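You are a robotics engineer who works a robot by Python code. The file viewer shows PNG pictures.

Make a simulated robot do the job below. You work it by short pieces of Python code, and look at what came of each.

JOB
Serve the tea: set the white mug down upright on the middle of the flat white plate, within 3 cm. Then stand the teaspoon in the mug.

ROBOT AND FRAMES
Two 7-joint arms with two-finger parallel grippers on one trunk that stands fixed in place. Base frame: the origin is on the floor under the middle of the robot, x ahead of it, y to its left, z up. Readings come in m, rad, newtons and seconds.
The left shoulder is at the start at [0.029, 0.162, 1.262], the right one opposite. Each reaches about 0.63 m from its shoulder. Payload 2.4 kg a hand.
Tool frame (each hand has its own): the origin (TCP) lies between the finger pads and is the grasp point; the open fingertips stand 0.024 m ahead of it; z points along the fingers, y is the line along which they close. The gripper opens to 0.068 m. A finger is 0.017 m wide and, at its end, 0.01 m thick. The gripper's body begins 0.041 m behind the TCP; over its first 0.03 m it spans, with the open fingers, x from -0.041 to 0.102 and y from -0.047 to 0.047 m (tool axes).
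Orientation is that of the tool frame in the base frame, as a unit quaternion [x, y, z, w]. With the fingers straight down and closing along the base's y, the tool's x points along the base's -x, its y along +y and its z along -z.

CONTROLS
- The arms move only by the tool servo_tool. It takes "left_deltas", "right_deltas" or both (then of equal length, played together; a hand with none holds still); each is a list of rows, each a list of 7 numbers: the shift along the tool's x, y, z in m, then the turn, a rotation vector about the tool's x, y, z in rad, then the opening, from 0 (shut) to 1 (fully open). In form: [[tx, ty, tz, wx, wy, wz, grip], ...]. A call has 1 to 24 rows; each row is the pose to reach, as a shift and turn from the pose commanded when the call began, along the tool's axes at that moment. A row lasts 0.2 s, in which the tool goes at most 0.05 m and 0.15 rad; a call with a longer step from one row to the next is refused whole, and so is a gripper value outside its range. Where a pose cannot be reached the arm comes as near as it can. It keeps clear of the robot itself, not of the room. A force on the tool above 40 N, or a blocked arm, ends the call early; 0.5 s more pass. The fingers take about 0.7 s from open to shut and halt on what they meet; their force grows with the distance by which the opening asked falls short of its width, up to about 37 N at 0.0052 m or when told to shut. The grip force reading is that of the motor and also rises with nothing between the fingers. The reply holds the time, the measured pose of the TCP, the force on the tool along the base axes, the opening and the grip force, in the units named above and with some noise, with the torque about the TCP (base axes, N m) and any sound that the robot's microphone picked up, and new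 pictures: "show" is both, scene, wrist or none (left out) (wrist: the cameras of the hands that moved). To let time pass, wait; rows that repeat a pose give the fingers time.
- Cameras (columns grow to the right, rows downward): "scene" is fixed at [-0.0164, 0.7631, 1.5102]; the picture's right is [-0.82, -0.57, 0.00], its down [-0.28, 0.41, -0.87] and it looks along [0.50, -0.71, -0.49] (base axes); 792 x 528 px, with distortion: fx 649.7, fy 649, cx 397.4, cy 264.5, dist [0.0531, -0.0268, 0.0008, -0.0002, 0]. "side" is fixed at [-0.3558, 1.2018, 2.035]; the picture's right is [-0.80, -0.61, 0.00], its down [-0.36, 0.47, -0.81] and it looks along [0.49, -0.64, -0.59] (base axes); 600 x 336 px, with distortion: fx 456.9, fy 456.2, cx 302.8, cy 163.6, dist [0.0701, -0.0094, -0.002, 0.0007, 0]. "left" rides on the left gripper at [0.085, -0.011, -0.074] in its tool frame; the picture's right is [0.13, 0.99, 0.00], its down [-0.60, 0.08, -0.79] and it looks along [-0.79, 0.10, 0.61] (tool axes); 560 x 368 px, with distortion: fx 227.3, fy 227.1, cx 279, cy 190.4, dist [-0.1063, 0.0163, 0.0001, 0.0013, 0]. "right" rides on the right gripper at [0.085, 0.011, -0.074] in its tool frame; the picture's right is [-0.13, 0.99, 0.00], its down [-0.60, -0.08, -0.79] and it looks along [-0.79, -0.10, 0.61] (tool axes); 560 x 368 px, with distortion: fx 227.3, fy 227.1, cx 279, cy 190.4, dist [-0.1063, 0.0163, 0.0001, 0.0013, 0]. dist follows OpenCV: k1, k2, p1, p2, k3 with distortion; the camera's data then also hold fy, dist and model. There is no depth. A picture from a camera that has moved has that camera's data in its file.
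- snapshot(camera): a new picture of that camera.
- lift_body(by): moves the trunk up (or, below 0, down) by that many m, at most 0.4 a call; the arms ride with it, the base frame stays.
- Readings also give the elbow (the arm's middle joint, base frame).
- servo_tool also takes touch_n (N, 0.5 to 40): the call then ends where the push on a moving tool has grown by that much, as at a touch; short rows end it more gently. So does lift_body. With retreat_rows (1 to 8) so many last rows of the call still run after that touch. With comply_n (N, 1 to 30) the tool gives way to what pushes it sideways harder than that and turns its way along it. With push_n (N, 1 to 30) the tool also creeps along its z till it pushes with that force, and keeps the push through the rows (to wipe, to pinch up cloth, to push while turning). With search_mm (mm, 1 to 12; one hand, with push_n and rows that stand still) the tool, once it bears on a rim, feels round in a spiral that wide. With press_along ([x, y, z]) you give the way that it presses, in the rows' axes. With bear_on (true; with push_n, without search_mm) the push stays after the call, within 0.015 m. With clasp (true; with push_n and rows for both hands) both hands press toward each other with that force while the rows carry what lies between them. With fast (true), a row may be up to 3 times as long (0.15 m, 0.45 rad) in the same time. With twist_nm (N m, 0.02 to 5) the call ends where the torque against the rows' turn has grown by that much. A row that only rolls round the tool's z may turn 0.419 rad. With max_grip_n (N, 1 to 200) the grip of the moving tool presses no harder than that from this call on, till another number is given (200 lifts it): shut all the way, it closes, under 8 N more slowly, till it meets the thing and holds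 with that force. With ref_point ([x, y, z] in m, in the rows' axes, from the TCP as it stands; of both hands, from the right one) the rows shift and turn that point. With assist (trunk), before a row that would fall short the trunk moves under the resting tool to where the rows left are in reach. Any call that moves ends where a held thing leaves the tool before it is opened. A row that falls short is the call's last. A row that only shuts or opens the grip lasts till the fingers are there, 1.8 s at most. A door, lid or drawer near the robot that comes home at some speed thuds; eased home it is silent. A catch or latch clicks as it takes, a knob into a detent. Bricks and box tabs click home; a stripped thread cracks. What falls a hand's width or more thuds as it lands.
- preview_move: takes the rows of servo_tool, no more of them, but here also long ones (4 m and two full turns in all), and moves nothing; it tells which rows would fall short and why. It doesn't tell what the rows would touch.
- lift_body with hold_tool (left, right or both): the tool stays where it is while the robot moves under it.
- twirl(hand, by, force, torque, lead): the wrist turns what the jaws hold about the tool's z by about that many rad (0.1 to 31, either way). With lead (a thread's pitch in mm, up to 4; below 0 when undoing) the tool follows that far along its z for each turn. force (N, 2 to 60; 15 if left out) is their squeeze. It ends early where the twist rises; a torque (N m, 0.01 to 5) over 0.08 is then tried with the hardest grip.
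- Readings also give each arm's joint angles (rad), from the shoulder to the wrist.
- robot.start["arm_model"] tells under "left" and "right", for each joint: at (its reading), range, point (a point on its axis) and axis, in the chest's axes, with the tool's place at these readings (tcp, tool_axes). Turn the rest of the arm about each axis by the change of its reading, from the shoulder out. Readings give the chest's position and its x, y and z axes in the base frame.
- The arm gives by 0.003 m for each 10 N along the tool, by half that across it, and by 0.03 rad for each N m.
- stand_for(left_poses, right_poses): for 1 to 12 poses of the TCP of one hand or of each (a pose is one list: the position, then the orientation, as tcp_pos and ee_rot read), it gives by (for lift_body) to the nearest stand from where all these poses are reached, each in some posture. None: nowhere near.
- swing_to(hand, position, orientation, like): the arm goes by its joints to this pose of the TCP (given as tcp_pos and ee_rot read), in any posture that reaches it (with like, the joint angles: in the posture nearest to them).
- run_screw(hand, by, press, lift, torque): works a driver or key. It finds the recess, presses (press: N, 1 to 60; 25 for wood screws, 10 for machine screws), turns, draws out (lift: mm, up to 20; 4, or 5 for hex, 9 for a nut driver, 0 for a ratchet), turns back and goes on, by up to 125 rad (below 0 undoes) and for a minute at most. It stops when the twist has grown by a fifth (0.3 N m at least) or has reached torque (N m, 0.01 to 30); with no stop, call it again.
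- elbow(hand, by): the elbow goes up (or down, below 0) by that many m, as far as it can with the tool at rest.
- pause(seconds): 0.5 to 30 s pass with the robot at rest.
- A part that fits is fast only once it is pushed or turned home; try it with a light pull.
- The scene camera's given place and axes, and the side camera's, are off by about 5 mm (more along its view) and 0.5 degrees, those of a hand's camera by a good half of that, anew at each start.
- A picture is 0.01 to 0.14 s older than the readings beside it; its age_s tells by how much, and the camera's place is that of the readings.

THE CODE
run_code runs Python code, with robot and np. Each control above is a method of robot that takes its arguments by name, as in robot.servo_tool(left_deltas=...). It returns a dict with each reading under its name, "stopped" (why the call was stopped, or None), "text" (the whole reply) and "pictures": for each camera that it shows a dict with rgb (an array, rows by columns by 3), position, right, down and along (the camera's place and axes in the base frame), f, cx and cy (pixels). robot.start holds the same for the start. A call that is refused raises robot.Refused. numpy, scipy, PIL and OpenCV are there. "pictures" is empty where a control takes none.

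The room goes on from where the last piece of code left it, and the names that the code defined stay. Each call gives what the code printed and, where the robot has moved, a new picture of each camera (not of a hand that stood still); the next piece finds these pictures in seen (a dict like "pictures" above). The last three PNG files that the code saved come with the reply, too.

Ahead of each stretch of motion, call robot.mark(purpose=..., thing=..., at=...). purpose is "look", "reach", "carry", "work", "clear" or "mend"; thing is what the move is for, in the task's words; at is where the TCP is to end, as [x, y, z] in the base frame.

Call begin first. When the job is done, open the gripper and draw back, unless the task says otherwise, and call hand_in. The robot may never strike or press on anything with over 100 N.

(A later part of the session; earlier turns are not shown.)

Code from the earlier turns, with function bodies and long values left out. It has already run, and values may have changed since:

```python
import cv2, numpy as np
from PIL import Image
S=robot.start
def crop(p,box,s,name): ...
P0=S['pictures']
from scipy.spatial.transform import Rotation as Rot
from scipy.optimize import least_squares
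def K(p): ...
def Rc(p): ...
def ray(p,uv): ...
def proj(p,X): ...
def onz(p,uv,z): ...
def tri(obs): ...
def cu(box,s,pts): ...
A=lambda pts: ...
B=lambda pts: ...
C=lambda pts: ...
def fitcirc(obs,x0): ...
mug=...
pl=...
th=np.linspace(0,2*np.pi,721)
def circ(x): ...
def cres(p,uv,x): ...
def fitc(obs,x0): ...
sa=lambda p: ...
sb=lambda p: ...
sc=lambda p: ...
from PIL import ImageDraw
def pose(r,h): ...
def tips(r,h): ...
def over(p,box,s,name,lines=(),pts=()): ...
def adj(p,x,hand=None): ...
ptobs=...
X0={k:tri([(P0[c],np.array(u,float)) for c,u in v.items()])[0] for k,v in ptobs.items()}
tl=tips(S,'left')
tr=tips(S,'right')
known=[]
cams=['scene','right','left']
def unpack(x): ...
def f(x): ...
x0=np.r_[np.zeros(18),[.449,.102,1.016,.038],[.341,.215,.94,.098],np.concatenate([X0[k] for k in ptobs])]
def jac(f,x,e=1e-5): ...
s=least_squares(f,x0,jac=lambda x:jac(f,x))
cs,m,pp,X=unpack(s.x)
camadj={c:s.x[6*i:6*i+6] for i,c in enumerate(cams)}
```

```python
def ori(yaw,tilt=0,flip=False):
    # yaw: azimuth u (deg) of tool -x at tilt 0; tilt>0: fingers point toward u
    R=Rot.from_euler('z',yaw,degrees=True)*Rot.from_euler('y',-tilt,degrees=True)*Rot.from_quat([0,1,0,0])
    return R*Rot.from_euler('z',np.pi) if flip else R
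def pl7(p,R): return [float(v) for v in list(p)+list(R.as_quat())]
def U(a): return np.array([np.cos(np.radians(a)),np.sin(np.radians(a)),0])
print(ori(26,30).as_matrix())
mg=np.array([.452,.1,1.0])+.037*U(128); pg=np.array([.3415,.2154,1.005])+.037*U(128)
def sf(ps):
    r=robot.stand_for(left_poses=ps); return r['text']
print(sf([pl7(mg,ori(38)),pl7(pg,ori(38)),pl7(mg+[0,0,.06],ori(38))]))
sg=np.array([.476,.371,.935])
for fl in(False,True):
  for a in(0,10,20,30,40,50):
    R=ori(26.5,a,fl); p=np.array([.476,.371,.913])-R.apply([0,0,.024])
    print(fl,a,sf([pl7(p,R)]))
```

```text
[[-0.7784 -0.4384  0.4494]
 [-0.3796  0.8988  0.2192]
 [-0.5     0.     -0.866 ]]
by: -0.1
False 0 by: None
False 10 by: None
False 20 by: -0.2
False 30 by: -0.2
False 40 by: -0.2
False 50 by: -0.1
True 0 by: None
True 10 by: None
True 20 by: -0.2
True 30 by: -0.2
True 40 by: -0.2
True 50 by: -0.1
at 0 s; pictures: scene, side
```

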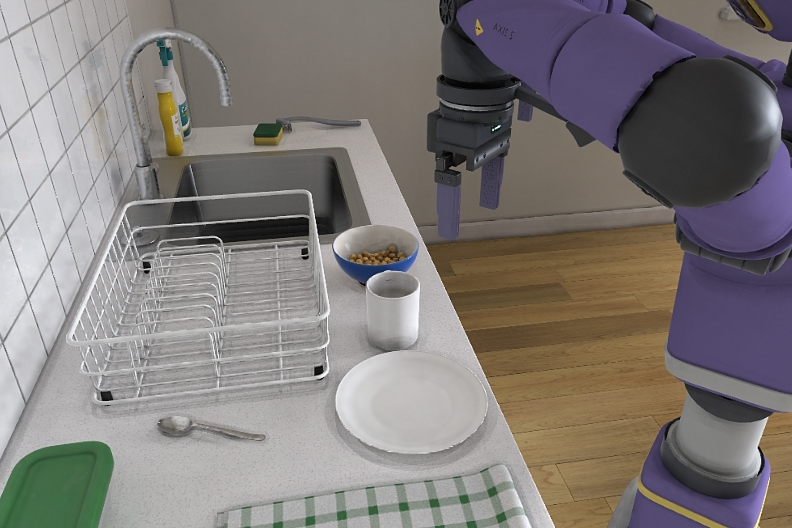

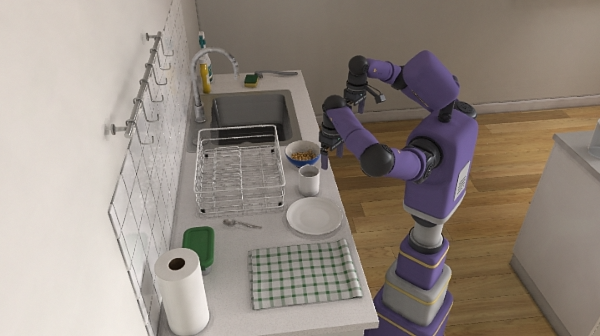

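```python
AM=S['arm_model']
def fk(q,h='left',full=False):
    M=AM[h];R=np.eye(3);t=np.zeros(3);pts=[]
    for a,pt,q0,qi in zip(M['axis'],M['point'],M['at'],q):
        a=np.array(a)/np.linalg.norm(a);pt=np.array(pt)
        pts.append(R@pt+t)
        Ri=Rot.from_rotvec(a*(qi-q0)).as_matrix();t=t+R@(pt-Ri@pt);R=R@Ri
    p=R@np.array(M['tcp'])+t;Rt=R@np.array(M['tool_axes']).T
    return (p,Rt,np.array(pts)) if full else (p,Rt)
CH=np.array(S['chest position']);CA=np.array(S['chest axes']).T
def fkb(q,dz=0,h='left'):
    p,R,pts=fk(q,h,True);o=CH+[0,0,dz];return CA@p+o,CA@R,pts@CA.T+o
print(fkb(AM['left']['at']))
def ik(p,R,dz,q0,h='left',w=.002):
    rg=np.array(AM[h]['range']);Rm=R.as_matrix()
    def f(q):
        a,b,_=fkb(q,dz,h);return np.r_[a-p,.2*Rot.from_matrix(b@Rm.T).as_rotvec(),w*(q-q0)]
    s=least_squares(f,np.clip(q0,rg[:,0]+.041,rg[:,1]-.041),bounds=(rg[:,0]+.04,rg[:,1]-.04));return s.x,np.linalg.norm(s.fun[:6])
def path(ps,dz,q,n=5,h='left'):
    a,b,_=fkb(q,dz,h);p0,R0=a,Rot.from_matrix(b)
    for nm,p,R in ps:
        em=0
        for t in np.linspace(0,1,n+1)[1:]:
            q,e=ik(p0+(p-p0)*t,Rot.from_rotvec((R*R0.inv()).as_rotvec()*t)*R0,dz,q,h);em=max(em,e)
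        pts=fkb(q,dz,h)[2]
        print(nm,q.round(2),'err %.4f %.4f'%(e,em),'elb',pts[3].round(2),'wr',pts[5].round(2));p0,R0=p,R
    return q
q0=np.array(AM['left']['at'])
mc=np.array([.3415,.2154,1.012])
for dz in(-.12,-.17):
  print('dz',dz)
  q=path([('above',mg+[0,0,.06],ori(38)),('mug',mg,ori(38)),('plate',pg,ori(38)),('up',pg+[0,0,.07],ori(38))],dz,q0)
  R=ori(26.5,22);p=np.array([.476,.371,.913])-R.apply([0,0,.024])
  for yw in(26,60,90):
    path([('spoon',p,R),('lift',p+[-.03,0,.15],R),('over',mc+[0,0,.14],ori(yw,-55)),('in',mc+[0,0,.045]-.03*U(yw),ori(yw,-45))],dz,q)
  R=ori(26.5,40,True);p=np.array([.476,.371,.913])-R.apply([0,0,.024])
  for yw in(26,90):
    path([('roll',np.array([.38,.3,1.08]),ori(-60,0)),('spoonF',p,R),('lift',p+[-.03,0,.15],R),('over',mc+[0,0,.14],ori(yw,-35,True)),('in',mc+[0,0,.045]-.03*U(yw),ori(yw,-25,True))],dz,q)
```

```text
(array([0.2393, 0.267 , 1.2617]), array([[-1.0001,  0.    ,  0.0029],
       [ 0.0001,  1.    ,  0.0012],
       [-0.0029,  0.0012, -1.0001]]), array([[0.029 , 0.1012, 1.2615],
       [0.029 , 0.1623, 1.2615],
       [0.0265, 0.2252, 1.2961],
       [0.0448, 0.3673, 1.3865],
       [0.1135, 0.3478, 1.4103],
       [0.2388, 0.2668, 1.4277],
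       [0.239 , 0.2669, 1.3727]]))
dz -0.12
above [-1.11  2.53  1.24  1.42  1.91 -1.47  1.41] err 0.0252 0.0252 elb [0.22 0.28 1.22] wr [0.4  0.15 1.22]
mug [-1.11  2.53  1.03  1.51  1.93 -1.23  1.42] err 0.0294 0.0294 elb [0.22 0.28 1.21] wr [0.4  0.15 1.17]
plate [-0.89  2.02  0.9   1.95  1.79 -1.41  1.38] err 0.0000 0.0052 elb [0.14 0.37 1.2 ] wr [0.32 0.24 1.17]
up [-0.75  2.06  0.99  1.86  1.93 -1.6   1.34] err 0.0000 0.0000 elb [0.13 0.36 1.22] wr [0.32 0.24 1.24]
spoon [-1.11  2.53  0.22  1.07  2.38 -0.59  0.46] err 0.0027 0.0027 elb [0.22 0.3  1.2 ] wr [0.41 0.34 1.09]
lift [-0.61  2.51  0.13  1.22  2.38 -0.92  0.43] err 0.0000 0.0000 elb [0.17 0.3  1.28] wr [0.38 0.34 1.24]
over [-0.82  2.48  0.67  1.18  2.82 -1.97  0.82] err 0.0571 0.0571 elb [0.19 0.3  1.26] wr [0.41 0.27 1.24]
in [-0.96  2.49  0.64  1.26  2.72 -1.84  0.72] err 0.0000 0.0411 elb [0.21 0.29 1.23] wr [0.42 0.25 1.17]
spoon [-1.11  2.53  0.22  1.07  2.38 -0.59  0.46] err 0.0027 0.0027 elb [0.22 0.3  1.2 ] wr [0.41 0.34 1.09]
lift [-0.61  2.51  0.13  1.22  2.38 -0.92  0.43] err 0.0000 0.0000 elb [0.17 0.3  1.28] wr [0.38 0.34 1.24]
over [-1.03  2.27  1.11  1.02  2.82 -1.97  1.41] err 0.0035 0.0035 elb [0.19 0.33 1.21] wr [0.41 0.33 1.25]
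in [-1.09  2.16  1.04  1.44  2.61 -1.59  1.38] err 0.0000 0.0000 elb [0.17 0.35 1.19] wr [0.39 0.29 1.17]
spoon [-1.11  2.53  0.22  1.07  2.38 -0.59  0.46] err 0.0027 0.0027 elb [0.22 0.3  1.2 ] wr [0.41 0.34 1.09]
lift [-0.61  2.51  0.13  1.22  2.38 -0.92  0.43] err 0.0000 0.0000 elb [0.17 0.3  1.28] wr [0.38 0.34 1.24]
over [-0.7   2.01  0.84  1.44  2.82 -1.46  1.76] err 0.0000 0.0000 elb [0.12 0.37 1.22] wr [0.34 0.35 1.25]
in [-0.81  2.02  0.75  1.69  2.64 -1.14  1.75] err 0.0000 0.0000 elb [0.13 0.37 1.21] wr [0.34 0.3  1.17]
roll [-0.95  2.17  1.1   1.36  1.87 -1.67 -0.72] err 0.0000 0.0000 elb [0.16 0.35 1.22] wr [0.38 0.3  1.25]
spoonF [-1.11  2.26  0.48  1.44  1.07 -0.54 -1.67] err 0.0000 0.0000 elb [0.19 0.34 1.19] wr [0.37 0.32 1.06]
lift [-0.53  2.12  0.45  1.65  1.42 -0.92 -2.11] err 0.0000 0.0000 elb [0.12 0.36 1.24] wr [0.34 0.32 1.21]
over [-0.76  2.53  0.7   1.12  2.67 -1.97 -2.38] err 0.0166 0.0166 elb [0.19 0.29 1.27] wr [0.41 0.26 1.28]
in [-0.77  2.38  0.68  1.58  2.46 -1.57 -2.24] err 0.0000 0.0016 elb [0.18 0.32 1.25] wr [0.38 0.23 1.21]
roll [-0.95  2.17  1.1   1.36  1.87 -1.67 -0.72] err 0.0000 0.0000 elb [0.16 0.35 1.22] wr [0.38 0.3  1.25]
spoonF [-1.11  2.26  0.48  1.44  1.07 -0.54 -1.67] err 0.0000 0.0000 elb [0.19 0.34 1.19] wr [0.37 0.32 1.06]
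lift [-0.53  2.12  0.45  1.65  1.42 -0.92 -2.11] err 0.0000 0.0000 elb [0.12 0.36 1.24] wr [0.34 0.32 1.21]
over [-0.51  2.18  0.67  1.48  2.66 -1.47 -1.3 ] err 0.0000 0.0000 elb [0.12 0.35 1.26] wr [0.34 0.31 1.29]
in [-0.62  2.23  0.58  1.77  2.47 -1.12 -1.2 ] err 0.0000 0.0000 elb [0.14 0.34 1.25] wr [0.34 0.26 1.21]
dz -0.17
above [-1.11  2.53  1.43  1.36  1.87 -1.65  1.4 ] err 0.0297 0.0297 elb [0.22 0.28 1.17] wr [0.4  0.15 1.22]
mug [-1.11  2.53  1.21  1.43  1.91 -1.44  1.41] err 0.0252 0.0280 elb [0.22 0.28 1.17] wr [0.4  0.15 1.17]
plate [-0.94  2.    1.16  1.89  1.84 -1.63  1.38] err 0.0000 0.0010 elb [0.14 0.37 1.15] wr [0.32 0.24 1.17]
up [-0.81  2.08  1.24  1.74  1.97 -1.82  1.34] err 0.0000 0.0000 elb [0.14 0.36 1.18] wr [0.32 0.24 1.24]
spoon [-1.11  2.32  0.7   1.07  1.88 -0.93  0.61] err 0.0001 0.0001 elb [0.2  0.33 1.15] wr [0.41 0.34 1.09]
lift [-0.72  2.31  0.72  1.08  1.92 -1.33  0.52] err 0.0000 0.0000 elb [0.16 0.33 1.21] wr [0.38 0.34 1.24]
over [-0.74  2.43  0.78  1.22  2.82 -1.97  0.96] err 0.0805 0.0805 elb [0.18 0.3  1.22] wr [0.4  0.26 1.24]
in [-0.86  2.53  0.63  1.2   2.78 -1.97  0.75] err 0.0003 0.0642 elb [0.2  0.29 1.2 ] wr [0.42 0.25 1.17]
spoon [-1.11  2.32  0.7   1.07  1.88 -0.93  0.61] err 0.0001 0.0001 elb [0.2  0.33 1.15] wr [0.41 0.34 1.09]
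lift [-0.72  2.31  0.72  1.08  1.92 -1.33  0.52] err 0.0000 0.0000 elb [0.16 0.33 1.21] wr [0.38 0.34 1.24]
over [-0.96  2.26  1.22  1.04  2.82 -1.97  1.57] err 0.0207 0.0216 elb [0.18 0.33 1.18] wr [0.39 0.33 1.24]
in [-0.99  2.18  1.08  1.38  2.65 -1.71  1.47] err 0.0000 0.0089 elb [0.17 0.34 1.16] wr [0.39 0.29 1.17]
spoon [-1.11  2.32  0.7   1.07  1.88 -0.93  0.61] err 0.0001 0.0001 elb [0.2  0.33 1.15] wr [0.41 0.34 1.09]
lift [-0.72  2.31  0.72  1.08  1.92 -1.33  0.52] err 0.0000 0.0000 elb [0.16 0.33 1.21] wr [0.38 0.34 1.24]
over [-0.7   2.07  1.    1.31  2.82 -1.59  1.89] err 0.0000 0.0000 elb [0.13 0.36 1.18] wr [0.34 0.35 1.25]
in [-0.78  2.02  0.9   1.64  2.62 -1.29  1.88] err 0.0000 0.0000 elb [0.13 0.37 1.16] wr [0.34 0.3  1.17]
roll [-0.98  2.22  1.32  1.22  1.82 -1.87 -0.75] err 0.0000 0.0000 elb [0.17 0.34 1.17] wr [0.38 0.3  1.25]
spoonF [-1.11  2.1   0.81  1.5   1.13 -0.8  -1.96] err 0.0000 0.0000 elb [0.16 0.36 1.13] wr [0.37 0.32 1.06]
lift [-0.7   2.02  0.93  1.56  1.38 -1.23 -2.27] err 0.0000 0.0000 elb [0.12 0.37 1.17] wr [0.34 0.32 1.21]
over [-0.62  2.53  0.65  1.15  2.74 -1.97 -2.34] err 0.0401 0.0401 elb [0.17 0.29 1.24] wr [0.39 0.26 1.28]
in [-0.66  2.43  0.67  1.49  2.55 -1.7  -2.26] err 0.0000 0.0242 elb [0.17 0.31 1.22] wr [0.38 0.23 1.21]
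roll [-0.98  2.22  1.32  1.22  1.82 -1.87 -0.75] err 0.0000 0.0000 elb [0.17 0.34 1.17] wr [0.38 0.3  1.25]
spoonF [-1.11  2.1   0.81  1.5   1.13 -0.8  -1.96] err 0.0000 0.0000 elb [0.16 0.36 1.13] wr [0.37 0.32 1.06]
lift [-0.7   2.02  0.93  1.56  1.38 -1.23 -2.27] err 0.0000 0.0000 elb [0.12 0.37 1.17] wr [0.34 0.32 1.21]
over [-0.68  2.18  1.09  1.3   2.54 -1.71 -1.13] err 0.0000 0.0000 elb [0.14 0.35 1.2 ] wr [0.34 0.31 1.29]
in [-0.76  2.13  0.99  1.68  2.33 -1.4  -1.02] err 0.0000 0.0000 elb [0.14 0.35 1.18] wr [0.34 0.26 1.21]
at 0 s; pictures: none, as the robot has not moved
```

```python
def rows_from(p0,R0,targets):
    return [[float(v) for v in list(R0.inv().apply(p-p0))+list((R0.inv()*R).as_rotvec())+[g]] for p,R,g in targets]
p0,R0=pose(S,'left')
r=robot.preview_move(left_deltas=rows_from(p0,R0,[(mg+[0,0,.08],ori(38),.5),(mg,ori(38),.5),(pg,ori(38),.5)]));print(r['text'])
p1,R1=pose(S,'right')
g=np.array([.452,.1,1.0])+.037*U(211)
print(robot.stand_for(right_poses=[pl7(g,ori(-59))])['text'],robot.stand_for(right_poses=[pl7(g,ori(121))])['text'])
for a in(10,15,20): print(a,robot.stand_for(right_poses=[pl7(mg,ori(38,a)),pl7(pg,ori(38,a))])['text'])
for dz in(-.1,-.15):
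  for qs in ([2.0,.6,-1.9,1.3,1.9,-1.4,1.4],[1.6,.3,-1.3,1.3,1.9,-1.4,1.4]):
    print('dz',dz)
    q,e=ik(mg+[0,0,.07],ori(38),dz,np.array(qs))
    q=path([('above',mg+[0,0,.07],ori(38)),('mug',mg,ori(38)),('plate',pg,ori(38)),('up',pg+[0,0,.07],ori(38))],dz,q)
    R=ori(26.5,24);p=np.array([.476,.371,.913])-R.apply([0,0,.024])
    for yw in(90,):
      path([('spoon',p,R),('lift',p+[-.03,0,.15],R),('over',mc+[0,0,.14],ori(yw,-55)),('in',mc+[0,0,.045]-.03*U(yw),ori(yw,-45))],dz,q)
```

```text
left hand would fall short: row 1, 2, 3 (row 1: joint 1, 2 at its end (1 is at the shoulder); short by 0.038 m and 0.087 rad; another posture of the arm reaches the last pose; with assist the robot looks for a place from which the rows are in reach)
by: None by: None
10 by: None
15 by: None
20 by: None
dz -0.1
above [ 1.98  0.47 -1.92  1.21  1.94 -1.53  1.34] err 0.0000 0.0000 elb [0.24 0.25 1.23] wr [0.43 0.13 1.24]
mug [ 1.84  0.49 -1.97  1.27  1.86 -1.37  1.38] err 0.0000 0.0000 elb [0.25 0.25 1.2 ] wr [0.43 0.13 1.17]
plate [ 2.05  1.16 -2.07  1.95  1.7  -1.43  1.4 ] err 0.0000 0.0000 elb [0.14 0.37 1.2 ] wr [0.32 0.24 1.17]
up [ 2.2   1.14 -1.98  1.89  1.84 -1.63  1.38] err 0.0000 0.0000 elb [0.14 0.37 1.22] wr [0.32 0.24 1.24]
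spoon [ 1.67  0.9  -2.07  1.07  1.54 -0.87  0.73] err 0.0000 0.0000 elb [0.2  0.33 1.16] wr [0.41 0.34 1.09]
lift [ 2.1   1.05 -2.01  1.32  1.53 -1.31  0.71] err 0.0000 0.0000 elb [0.16 0.36 1.22] wr [0.38 0.34 1.24]
over [ 2.09  1.22 -1.86  1.48  2.64 -1.48  1.86] err 0.0000 0.0000 elb [0.13 0.38 1.2 ] wr [0.34 0.35 1.25]
in [ 1.96  1.21 -1.97  1.7   2.43 -1.19  1.85] err 0.0000 0.0000 elb [0.13 0.38 1.19] wr [0.34 0.3  1.17]
dz -0.1
above [ 1.77  0.5  -1.54  1.21  1.67 -1.73  1.38] err 0.0000 0.0000 elb [0.25 0.25 1.2 ] wr [0.43 0.13 1.24]
mug [ 1.63  0.53 -1.59  1.27  1.59 -1.57  1.41] err 0.0000 0.0000 elb [0.25 0.26 1.17] wr [0.43 0.13 1.17]
plate [ 1.65  1.2  -1.58  1.95  1.6  -1.59  1.41] err 0.0000 0.0000 elb [0.14 0.38 1.17] wr [0.32 0.24 1.17]
up [ 1.81  1.17 -1.49  1.89  1.73 -1.8   1.41] err 0.0000 0.0000 elb [0.14 0.37 1.19] wr [0.32 0.24 1.24]
spoon [ 1.45  0.94 -1.64  1.07  1.31 -1.02  0.7 ] err 0.0000 0.0000 elb [0.19 0.34 1.13] wr [0.41 0.34 1.09]
lift [ 1.8   1.08 -1.55  1.32  1.34 -1.46  0.68] err 0.0000 0.0000 elb [0.16 0.36 1.19] wr [0.38 0.34 1.24]
over [ 1.73  1.23 -1.37  1.48  2.5  -1.55  1.97] err 0.0000 0.0000 elb [0.13 0.38 1.18] wr [0.34 0.35 1.25]
in [ 1.59  1.23 -1.49  1.7   2.29 -1.29  1.96] err 0.0000 0.0000 elb [0.13 0.38 1.16] wr [0.34 0.3  1.17]
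dz -0.15
above [ 2.06  0.42 -1.88  1.09  1.99 -1.67  1.29] err 0.0000 0.0000 elb [0.24 0.24 1.2 ] wr [0.43 0.13 1.24]
mug [ 1.94  0.48 -1.93  1.24  1.91 -1.49  1.35] err 0.0000 0.0000 elb [0.24 0.25 1.18] wr [0.43 0.13 1.17]
plate [ 2.15  1.15 -1.99  1.92  1.8  -1.58  1.38] err 0.0000 0.0000 elb [0.14 0.37 1.16] wr [0.32 0.24 1.17]
up [ 2.29  1.09 -1.91  1.8   1.93 -1.77  1.35] err 0.0000 0.0000 elb [0.14 0.36 1.19] wr [0.32 0.24 1.24]
spoon [ 1.8   0.94 -2.03  1.13  1.53 -1.01  0.71] err 0.0000 0.0000 elb [0.19 0.34 1.13] wr [0.41 0.34 1.09]
lift [ 2.18  0.99 -1.96  1.21  1.57 -1.44  0.63] err 0.0000 0.0000 elb [0.16 0.35 1.19] wr [0.38 0.34 1.24]
over [ 2.18  1.15 -1.8   1.37  2.67 -1.59  1.96] err 0.0000 0.0000 elb [0.13 0.37 1.17] wr [0.34 0.35 1.25]
in [ 2.07  1.19 -1.91  1.67  2.46 -1.31  1.95] err 0.0000 0.0000 elb [0.13 0.38 1.15] wr [0.34 0.3  1.17]
dz -0.15
above [ 1.88  0.44 -1.51  1.09  1.71 -1.84  1.34] err 0.0000 0.0000 elb [0.25 0.24 1.17] wr [0.43 0.13 1.24]
mug [ 1.73  0.51 -1.55  1.24  1.65 -1.68  1.4 ] err 0.0000 0.0000 elb [0.25 0.26 1.14] wr [0.43 0.13 1.17]
plate [ 1.77  1.18 -1.52  1.92  1.7  -1.74  1.41] err 0.0000 0.0000 elb [0.14 0.37 1.13] wr [0.32 0.24 1.17]
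up [ 1.93  1.11 -1.44  1.8   1.82 -1.94  1.41] err 0.0000 0.0000 elb [0.15 0.36 1.16] wr [0.32 0.24 1.24]
spoon [ 1.56  0.97 -1.61  1.13  1.32 -1.16  0.68] err 0.0000 0.0000 elb [0.19 0.35 1.1 ] wr [0.41 0.34 1.09]
lift [ 1.92  1.02 -1.52  1.21  1.36 -1.59  0.62] err 0.0000 0.0000 elb [0.17 0.35 1.16] wr [0.38 0.34 1.24]
over [ 1.91  1.16 -1.41  1.37  2.54 -1.65  2.06] err 0.0000 0.0000 elb [0.14 0.37 1.15] wr [0.34 0.35 1.25]
in [ 1.77  1.21 -1.52  1.67  2.34 -1.39  2.04] err 0.0000 0.0000 elb [0.14 0.38 1.13] wr [0.34 0.3  1.17]
at 0 s; pictures: scene, side
```

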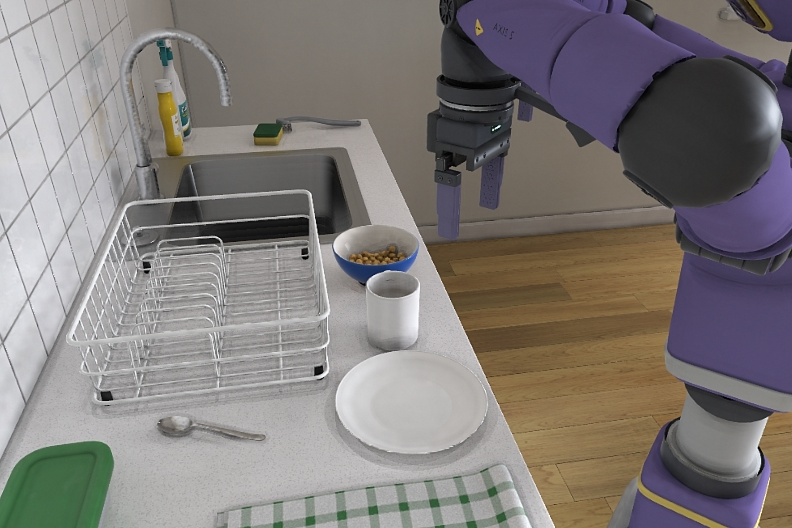

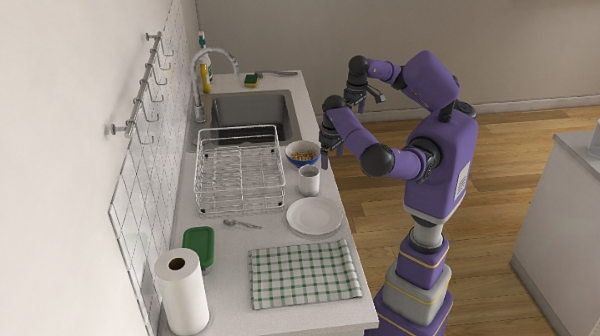

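```python
for q4 in(.04,.3,.6,.9,1.07,1.3):
    q=np.array([1.8,.5,-1.9,q4,1.8,-1.4,1.3]);pts=fkb(q)[2];print(q4,np.linalg.norm(pts[5]-pts[1]).round(3))
def pv(ts): return robot.preview_move(left_deltas=rows_from(p0,R0,ts))['text']
mg=np.array([.452,.1,1.0])+.037*U(100)
for dz in(.05,.1,.14,.18):
    print('mug',dz,pv([(mg+[0,0,dz],ori(10),.5)]))
for a in(20,25,30):
  R=ori(26.5,a);p=np.array([.476,.371,.913])-R.apply([0,0,.024])
  for dz in(.1,.14,.18,.22):
    print('spoon',a,dz,pv([(p+[0,0,dz],R,.5)]))
```

```text
0.04 0.461
0.3 0.463
0.6 0.455
0.9 0.437
1.07 0.423
1.3 0.398
mug 0.05 left hand would fall short: row 1 (row 1: joint 1, 2 at its end (1 is at the shoulder); short by 0.058 m and 0.017 rad; another posture of the arm reaches the last pose; with assist the robot looks for a place from which the rows are in reach)
mug 0.1 left hand would fall short: row 1 (row 1: joint 1, 2 at its end (1 is at the shoulder); short by 0.042 m and 0.017 rad; another posture of the arm reaches the last pose; with assist the robot looks for a place from which the rows are in reach)
mug 0.14 left hand would fall short: row 1 (row 1: joint 1, 2 at its end (1 is at the shoulder); short by 0.035 m and 0.017 rad; another posture of the arm reaches the last pose; with assist the robot looks for a place from which the rows are in reach)
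mug 0.18 left hand would fall short: row 1 (row 1: joint 1, 2 at its end (1 is at the shoulder); short by 0.034 m and 0.017 rad; another posture of the arm reaches the last pose; with assist the robot looks for a place from which the rows are in reach)
spoon 20 0.1 left hand would fall short: row 1 (row 1: joint 1, 2 at its end (1 is at the shoulder); short by 0.007 m and 0.017 rad; another posture of the arm reaches the last pose; with assist the robot looks for a place from which the rows are in reach)
spoon 20 0.14 every row is in reach
spoon 20 0.18 every row is in reach
spoon 20 0.22 every row is in reach
spoon 25 0.1 every row is in reach
spoon 25 0.14 every row is in reach
spoon 25 0.18 every row is in reach
spoon 25 0.22 every row is in reach
spoon 30 0.1 every row is in reach
spoon 30 0.14 every row is in reach
spoon 30 0.18 every row is in reach
spoon 30 0.22 every row is in reach
at 0 s; pictures: scene, side
```

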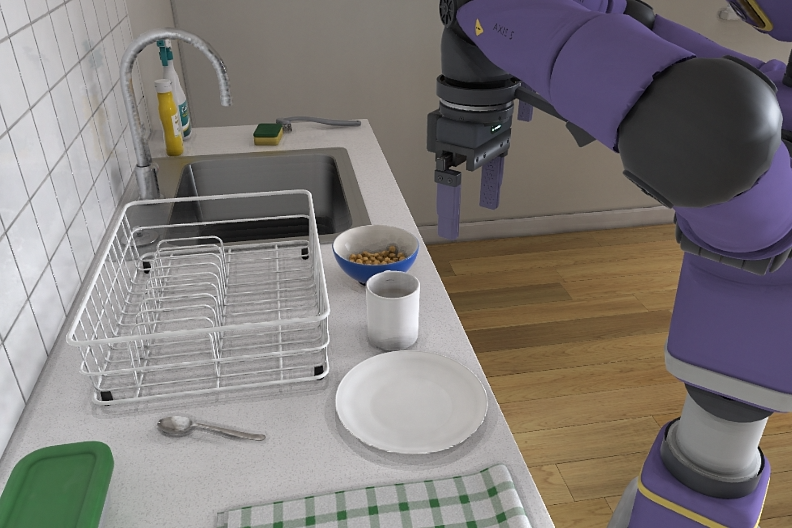

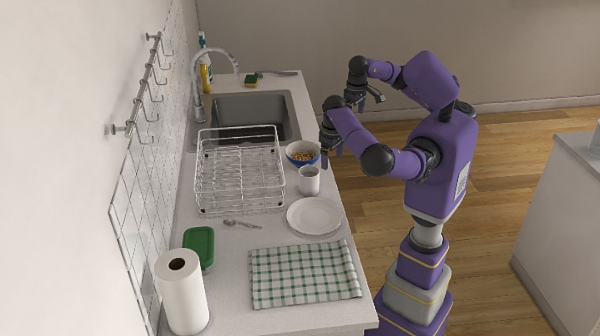

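```python
YW=8
mg=np.array([.452,.1,1.0])+.037*U(90+YW)
tgt=np.r_[mg[:2],1.205]
for qs in([2.1,.45,-1.9,1.1,2.,-1.6,.8],[2.25,.4,-2.1,1.1,2.1,-1.5,.8]):
    q1,e=ik(tgt,ori(YW),0,np.array(qs));print(q1.round(2),e)
    for t in np.linspace(0,1,9):
        p,R,pts=fkb(q0+(q1-q0)*t);print(p.round(3),R[:,2].round(2),pts[3].round(2))
```

```text
[ 2.02  0.37 -1.92  0.96  1.99 -1.64  0.67] 1.7011901445971004e-05
[0.239 0.267 1.262] [ 0.  0. -1.] [0.04 0.37 1.39]
[0.25  0.302 1.243] [ 0.07 -0.25 -0.97] [0.03 0.39 1.34]
[0.27  0.313 1.211] [ 0.1  -0.46 -0.88] [0.04 0.4  1.29]
[0.301 0.296 1.177] [ 0.06 -0.61 -0.79] [0.08 0.4  1.25]
[0.336 0.258 1.153] [-0.02 -0.67 -0.74] [0.12 0.38 1.23]
[0.368 0.209 1.142] [-0.12 -0.64 -0.76] [0.17 0.35 1.23]
[0.395 0.166 1.144] [-0.18 -0.51 -0.84] [0.21 0.32 1.25]
[0.42  0.141 1.162] [-0.15 -0.29 -0.95] [0.24 0.27 1.3 ]
[0.447 0.137 1.205] [ 0. -0. -1.] [0.25 0.23 1.35]
[ 2.09  0.34 -2.1   0.96  2.14 -1.57  0.63] 2.0326241885632937e-05
[0.239 0.267 1.262] [ 0.  0. -1.] [0.04 0.37 1.39]
[0.249 0.299 1.241] [ 0.06 -0.27 -0.96] [0.03 0.39 1.34]
[0.27  0.306 1.207] [ 0.08 -0.5  -0.86] [0.04 0.4  1.28]
[0.301 0.284 1.173] [ 0.04 -0.66 -0.75] [0.08 0.4  1.24]
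[0.335 0.241 1.149] [-0.06 -0.72 -0.69] [0.13 0.38 1.23]
[0.365 0.191 1.139] [-0.17 -0.68 -0.72] [0.18 0.35 1.23]
[0.391 0.15  1.14 ] [-0.23 -0.54 -0.81] [0.22 0.31 1.26]
[0.417 0.132 1.158] [-0.17 -0.3  -0.94] [0.24 0.27 1.31]
[0.447 0.137 1.205] [ 0. -0. -1.] [0.24 0.22 1.36]
at 0 s; pictures: none, as the robot has not moved
```

```python
robot.mark(purpose="reach",thing="white mug",at=[float(v) for v in mg])
tgt=np.r_[mg[:2],1.195]
q1,e=ik(tgt,ori(YW),0,np.array([2.0,.45,-1.8,1.1,1.9,-1.6,.8]));print(q1)
r=robot.swing_to(hand="left",position=[float(v) for v in tgt],orientation=[float(v) for v in ori(YW).as_quat()],like=[float(v) for v in q1])
print(r['text'])
```

```text
[ 1.9557  0.3991 -1.824   0.9846  1.8989 -1.6556  0.6982]
clock: 3.7
left_tcp_pos: [0.4466, 0.1363, 1.1949]
left_ee_rot: [-0.07, 0.998, 0.0, 0.001]
left_wrist_force: [-0.1, 0.6, 0.1]
left_ft_torque: [-0.03, -0.02, -0.02]
left_grip_width: 0.068
left_gripper_force: 0.1
left_joint angles: [1.906, 0.445, -1.695, 1.066, 1.798, -1.702, 0.759]
left_elbow: [0.2494, 0.2438, 1.3285]
right_tcp_pos: [0.3278, 0.0128, 1.2658]
right_ee_rot: [0.0, 1.0, -0.001, 0.0]
right_wrist_force: [-0.2, 0.0, 0.3]
right_ft_torque: [-0.03, -0.02, 0.02]
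right_grip_width: 0.0679
right_gripper_force: 0.1
right_joint angles: [1.878, 0.168, -1.208, 1.447, -1.339, 2.0, -1.765]
right_elbow: [0.2577, -0.1786, 1.3355]
trunk travel left (down, up): [-0.475, 0.375]
chest position: [0.0163, 0.0009, 1.2648]
chest axes: [[0.9991, -0.0001, -0.0413], [0.0, 1.0, -0.0009], [0.0413, 0.0009, 0.9991]]
at 4 s; pictures: scene, left, side
```

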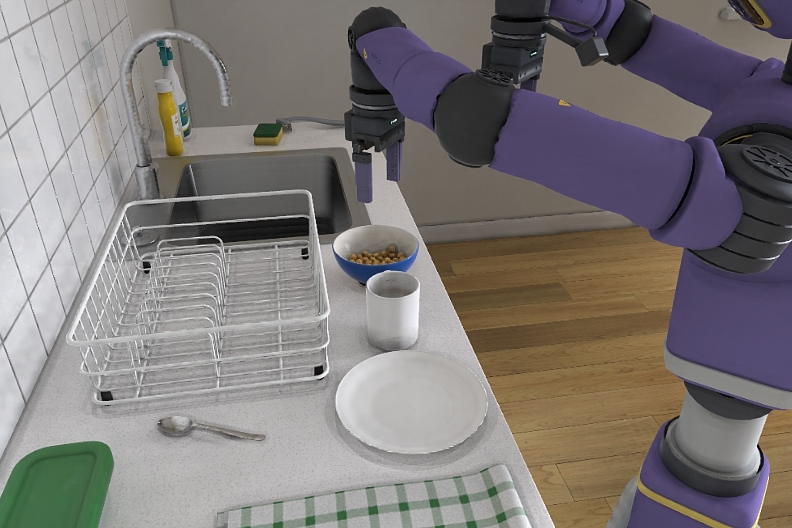

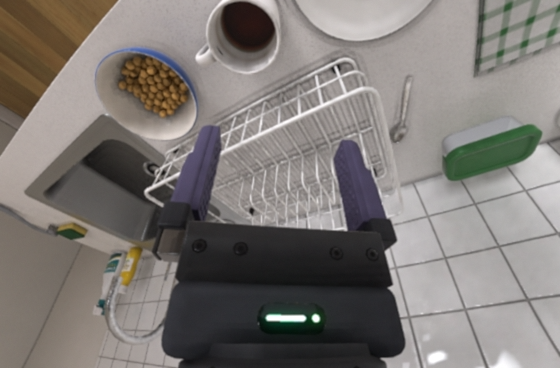

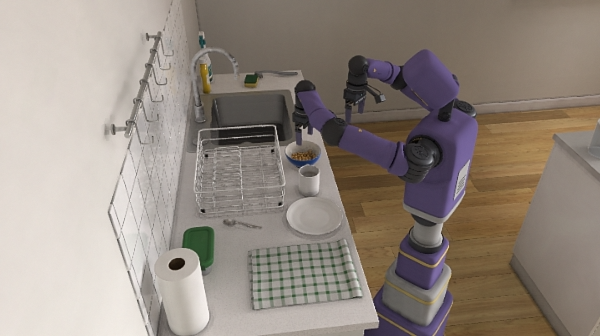

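```python
P1={k:dict(v) for k,v in seen.items()};r1=r
r=robot.lift_body(by=-0.13);print(r['text'])
```

```text
clock: 5.8
left_tcp_pos: [0.4463, 0.1366, 1.0657]
left_ee_rot: [-0.069, 0.998, 0.0, 0.001]
left_wrist_force: [-0.6, -0.5, 0.6]
left_ft_torque: [0.02, 0.0, 0.0]
left_grip_width: 0.068
left_gripper_force: 0.1
left_joint angles: [1.646, 0.44, -1.063, 1.185, 1.347, -2.023, 0.827]
left_elbow: [0.2693, 0.2448, 1.1434]
right_tcp_pos: [0.3268, 0.0128, 1.1369]
right_ee_rot: [0.0, 1.0, -0.001, 0.0]
right_wrist_force: [-0.1, -1.0, 0.6]
right_ft_torque: [0.01, 0.0, 0.01]
right_grip_width: 0.0679
right_gripper_force: 0.1
right_joint angles: [1.925, 0.18, -1.182, 1.515, -1.314, 2.011, -1.696]
right_elbow: [0.2682, -0.1805, 1.2038]
trunk travel left (down, up): [-0.345, 0.505]
chest position: [0.028, 0.0002, 1.1348]
chest axes: [[0.9956, -0.0001, -0.0935], [0.0, 1.0, -0.0008], [0.0935, 0.0008, 0.9956]]
at 6 s; pictures: scene, right, left, side
```

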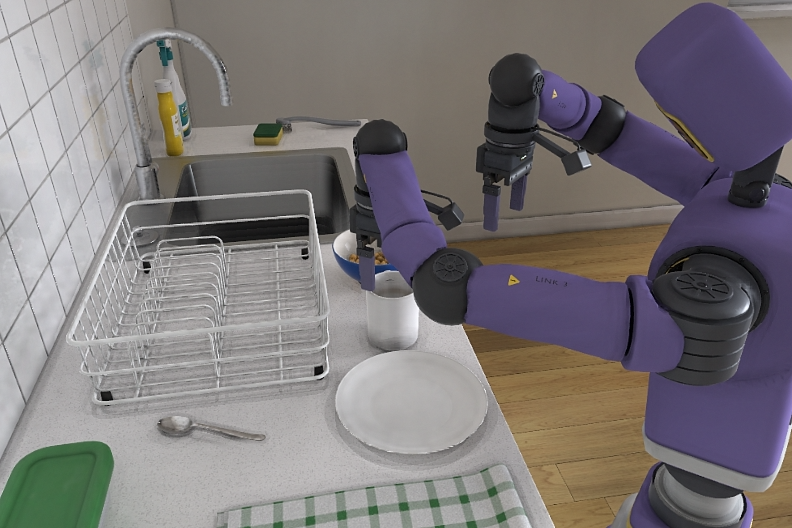

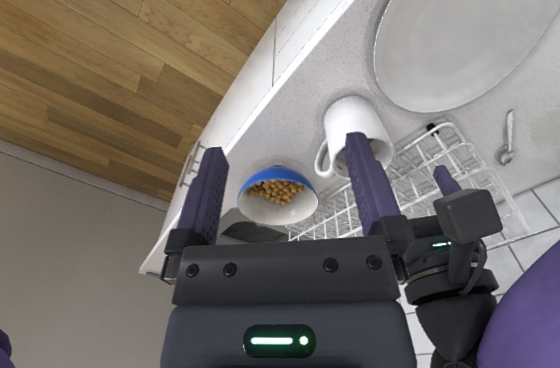

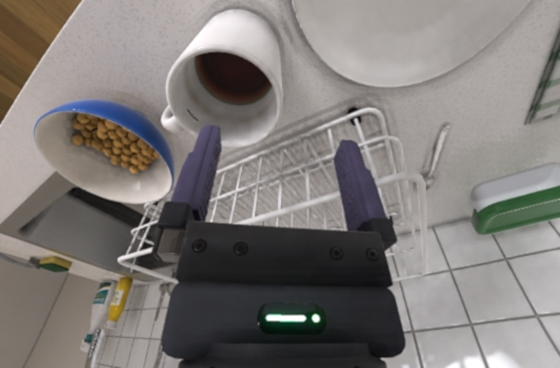

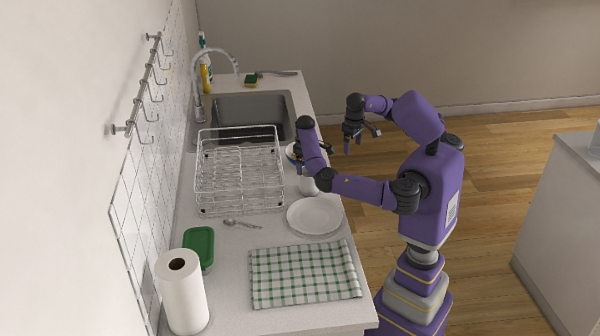

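```python
P2={k:dict(v) for k,v in seen.items()};r2=r
L=adj(P2['left'],camadj['left'])
over(L,(150,0,310,160),6,'a.png',[circ(m),circ([m[0],m[1],.95,.034])])
over(adj(P1['left'],camadj['left']),(185,0,295,90),8,'b.png',[circ(m),circ([m[0],m[1],.95,.034])])
over(L,(280,0,560,200),4,'c.png',[circ(pp)],[X['end'],X['neck'],X['tip'],X['f1']])
```

```text
at 6 s; pictures: a.png, b.png, c.png
```

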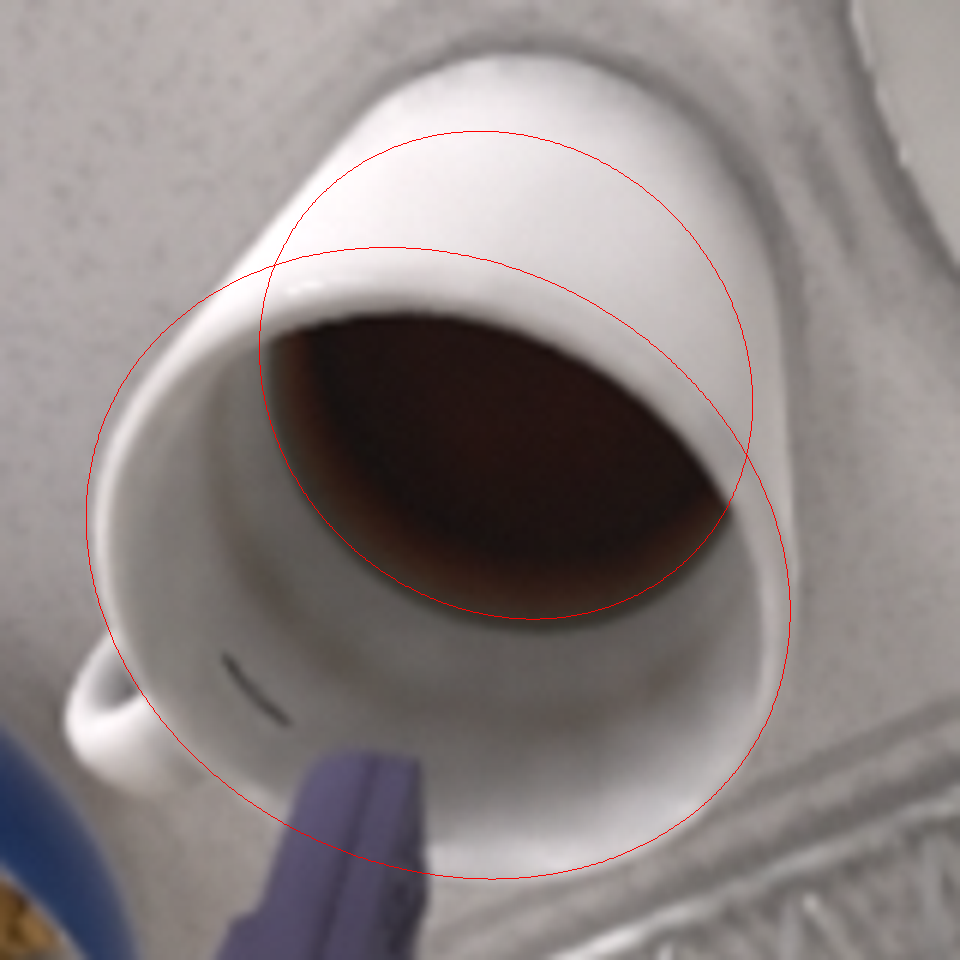

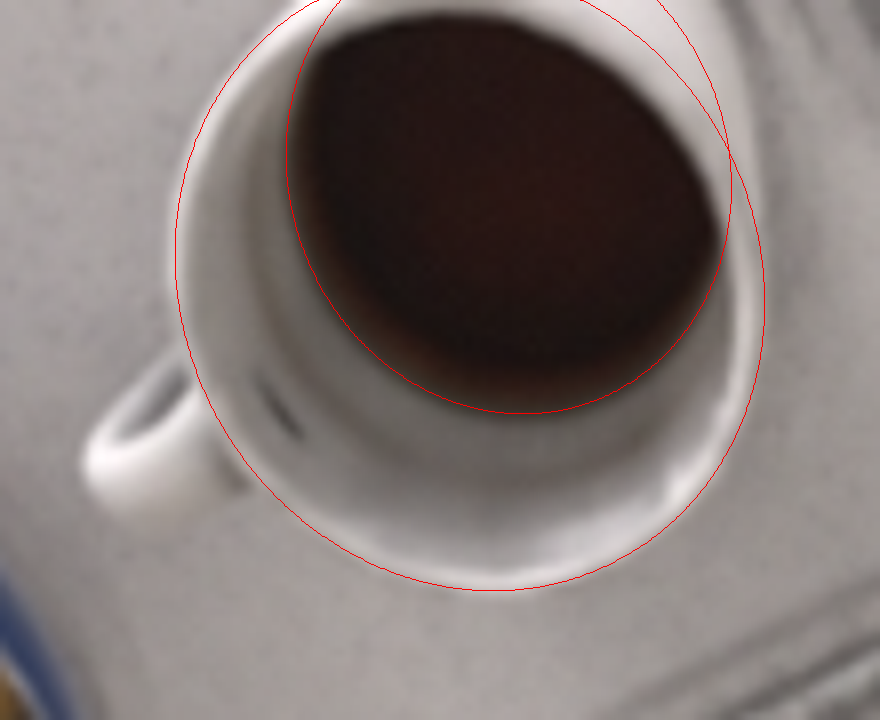

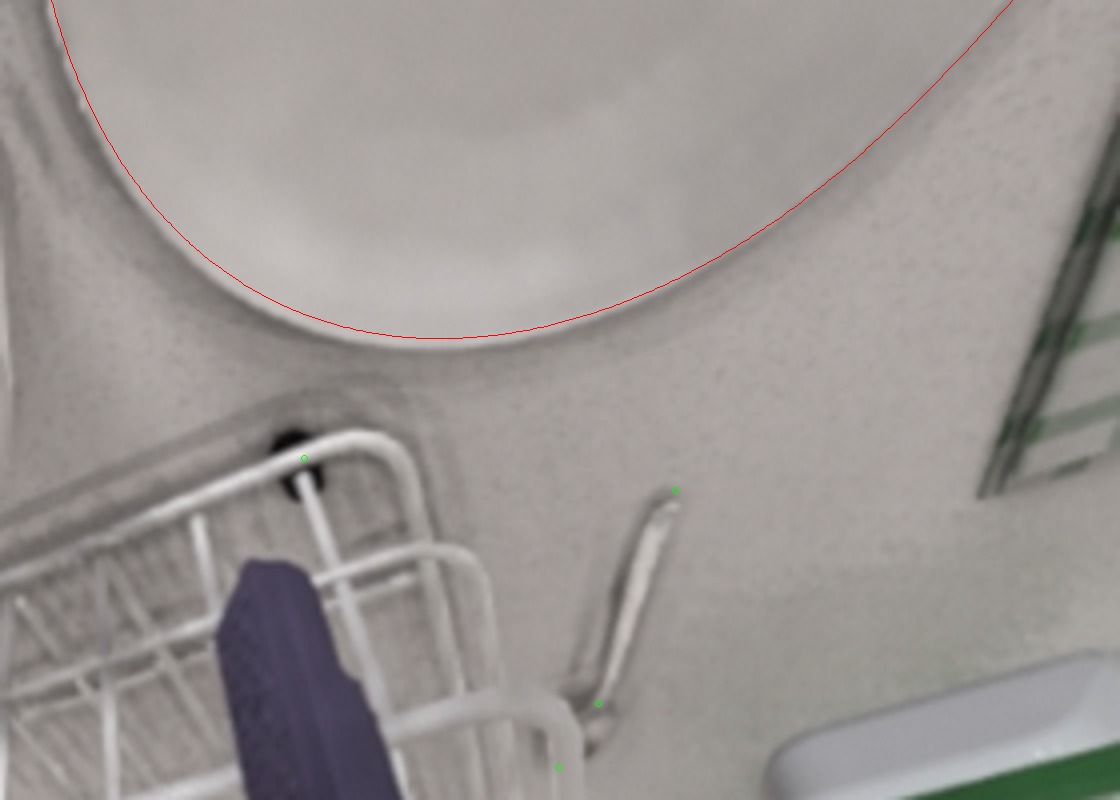

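```python
a6=lambda p:cu((150,0),6,p);b8=lambda p:cu((185,0),8,p);c4=lambda p:cu((280,0),4,p)
ex=[(P2['left'],'left','mo',a6([(93,530),(125,410),(180,330),(795,600),(770,720),(700,810),(600,866),(500,880),(260,808),(180,745),(110,640)])),
(P2['left'],'left','mi',a6([(108,540),(135,440),(400,310),(520,330),(620,385),(700,465),(745,540),(765,630),(755,715)])),
(P1['left'],'left','mo',b8([(168,260),(190,130),(250,40),(765,290),(740,420),(680,515),(600,570),(490,592),(380,565),(280,505),(200,390)])),
(P1['left'],'left','mi',b8([(450,10),(560,35),(650,105),(710,200),(735,310),(183,260)])),
(P2['left'],'left','pl',c4([(47,5),(80,110),(150,220),(280,318),(430,350),(600,322),(760,240),(900,125),(1005,10)]))]
def f2(x):
    r=list(f(x[:-1]));cs,m,pp,X=unpack(x[:-1])
    for p,c,k,uv in ex:
        i=cams.index(c);q=adj(p,x[6*i:6*i+6])
        r+=list(np.array(cres(q,uv,{'mo':m,'mi':np.r_[m[:3],x[-1]],'pl':pp}[k]))/.9)
    r+=list((proj(adj(P2['left'],x[12:18]),X['end'])[0]-c4([(670,492)])[0])/.9)
    return np.array(r)
s2=least_squares(f2,np.r_[s.x,.035],jac=lambda x:jac(f2,x))
cs,m,pp,X=unpack(s2.x[:-1]);print(s2.x[:18].reshape(3,6),m,s2.x[-1],pp,X,s2.fun.std(),np.abs(s2.fun).max())
camadj={c:s2.x[6*i:6*i+6] for i,c in enumerate(cams)}
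off=.0365*U(90+YW)
mg=np.r_[m[:2],m[2]-.004]+off; pg=np.r_[pp[:2],mg[2]+.008]+off
print(mg,pg)
p0,R0=pose(r2,'left');Rm=ori(YW)
print(pv([(mg+[0,0,.035],Rm,.5),(mg,Rm,.5),(mg+[0,0,.04],Rm,.5),((mg+pg)/2+[0,0,.04],Rm,.5),(pg+[0,0,.03],Rm,.5),(pg,Rm,.5),(pg+[0,0,.05],Rm,.5)]))
```

```text
[[ 0.0012  0.0011  0.0029  0.0088  0.0024 -0.0005]
 [-0.0019 -0.0015 -0.0019 -0.0026  0.0077 -0.0054]
 [-0.0013 -0.0005 -0.0037  0.0091 -0.0063  0.0002]] [0.4535 0.1    1.0049 0.0388] 0.03587672646157805 [0.3434 0.2163 0.9303 0.0994] {'end': array([0.4621, 0.3641, 0.9116]), 'neck': array([0.5464, 0.4071, 0.9213]), 'tip': array([0.5891, 0.4273, 0.9177]), 'f1': array([0.4836, 0.2377, 0.9214]), 'f2': array([0.6842, 0.4347, 0.9172])} 0.7896607276387894 1.9024609639201415
[0.4484 0.1361 1.0009] [0.3383 0.2525 1.0089]
every row is in reach
at 6 s; pictures: scene, side
```

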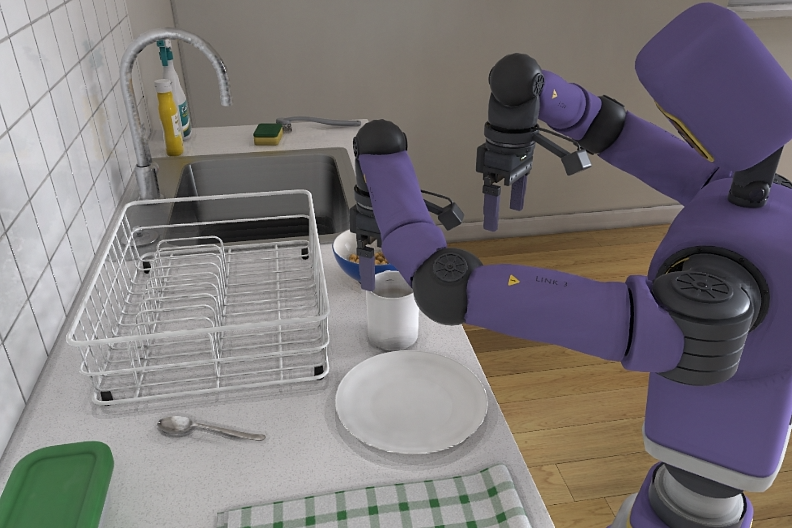

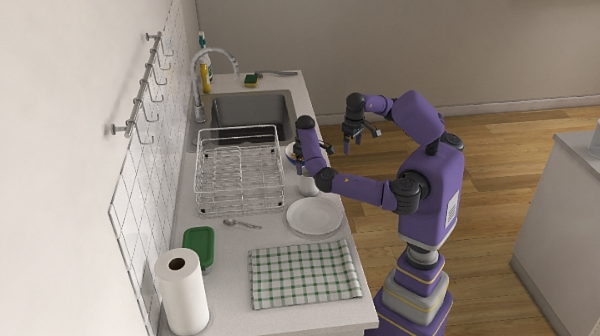

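```python
def ease(n): 
    t=np.arange(1,n+1)/n; return (1-np.cos(np.pi*t))/2
def short(r,h='left'):
    print('stopped',r['stopped']);print('\n'.join(l for l in r['text'].split('\n') if not l.startswith('right' if h=='left' else 'left')))
p0,R0=pose(r2,'left')
ts=[(p0+(mg-p0)*np.array([min(1,2*e),min(1,2*e),e]),Rm,max(.35,1-.25*(i+1))) for i,e in enumerate(ease(6))]
ts+=[(mg,Rm,0.)]
r=robot.servo_tool(left_deltas=rows_from(p0,R0,ts));short(r);r3=r
```

```text
stopped None
clock: 7.8
left_tcp_pos: [0.4477, 0.1367, 0.9993]
left_ee_rot: [-0.07, 0.998, -0.004, 0.0]
left_wrist_force: [0.9, 0.2, 1.3]
left_ft_torque: [-0.3, -0.05, 0.02]
left_grip_width: 0.0049
left_gripper_force: 37.1
left_joint angles: [1.618, 0.525, -1.319, 1.264, 1.466, -1.77, 0.862]
left_elbow: [0.2645, 0.2614, 1.1282]
left joints allow a turn about the tool's z of: [3.84, -2.094]
trunk travel left (down, up): [-0.345, 0.505]
chest position: [0.0294, -0.0005, 1.1308]
chest axes: [[0.9955, -0.0001, -0.095], [0.0001, 1.0, -0.0007], [0.095, 0.0007, 0.9955]]
at 8 s; pictures: scene, left, side
```

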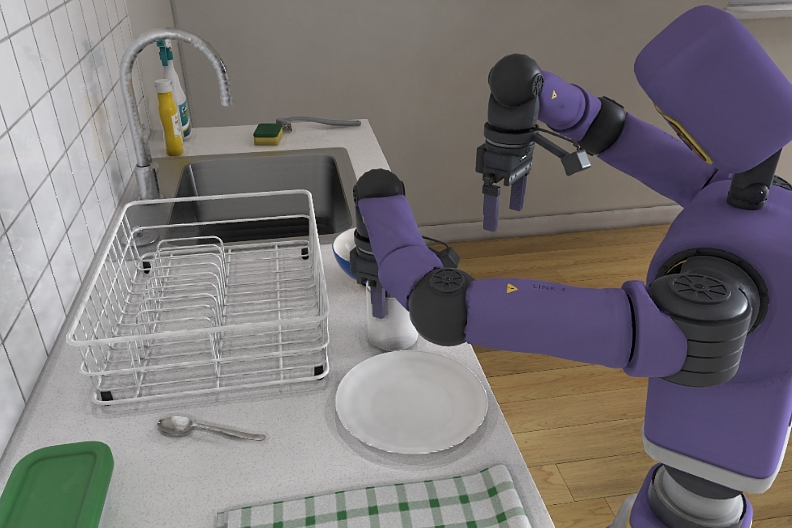

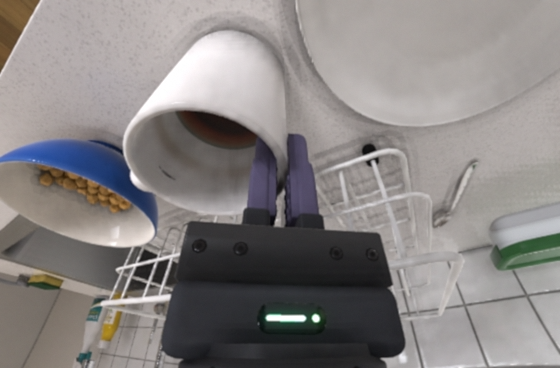

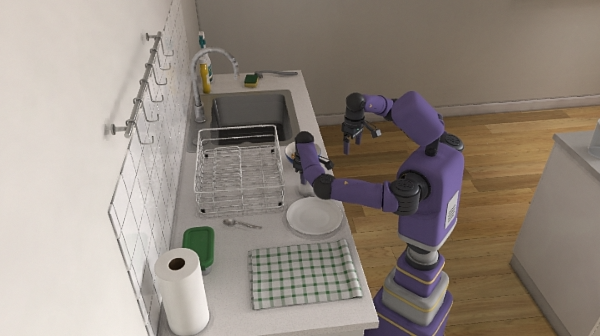

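```python
P3={k:dict(v) for k,v in seen.items()}
from scipy.interpolate import CubicSpline
def bez(P,t):
    P=[np.array(p,float) for p in P]
    while len(P)>1: P=[a+(b-a)*t for a,b in zip(P[:-1],P[1:])]
    return P[0]
robot.mark(purpose="carry",thing="white mug",at=[float(v) for v in pg])
pe=pg+[0,0,.02]
ctrl=[mg,mg+[0,0,.045],mg+[0,0,.065],pg+[0,0,.055],pe]
pts=[bez(ctrl,e) for e in ease(16)]
print(np.array(pts)-mg)
r=robot.servo_tool(left_deltas=rows_from(mg,Rm,[(p,Rm,0.) for p in pts]));short(r);r4=r
```

```text
[[-0.      0.      0.0017]
 [-0.      0.      0.0066]
 [-0.0002  0.0003  0.0141]
 [-0.0012  0.0013  0.0232]
 [-0.004   0.0043  0.0327]
 [-0.0099  0.0105  0.0415]
 [-0.02    0.0212  0.0486]
 [-0.0344  0.0364  0.0531]
 [-0.0518  0.0548  0.0548]
 [-0.07    0.0741  0.0535]
 [-0.0863  0.0913  0.0498]
 [-0.0985  0.1042  0.0444]
 [-0.1059  0.112   0.0384]
 [-0.1092  0.1154  0.033 ]
 [-0.11    0.1163  0.0293]
 [-0.1101  0.1164  0.028 ]]
stopped stopped in row 12 (left hand): the held thing left the tool; the commanded pose is now the measured one
clock: 10.5
left_tcp_pos: [0.378, 0.2103, 1.0518]
left_ee_rot: [-0.069, 0.998, -0.001, 0.002]
left_wrist_force: [-0.3, -0.1, 0.5]
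left_ft_torque: [0.02, -0.02, 0.0]
left_grip_width: 0.0001
left_gripper_force: 27.1
left_joint angles: [1.735, 0.939, -1.333, 1.707, 1.655, -1.855, 0.923]
left_elbow: [0.1999, 0.3382, 1.155]
left joints allow a turn about the tool's z of: [3.84, -2.094]
trunk travel left (down, up): [-0.351, 0.498]
chest position: [0.0271, 0.0007, 1.1372]
chest axes: [[0.9958, -0.0001, -0.0919], [0.0, 1.0, -0.0006], [0.0919, 0.0006, 0.9958]]
stopped in row 12 (left hand): the held thing left the tool; the commanded pose is now the measured one
at 11 s; pictures: scene, left, side
```

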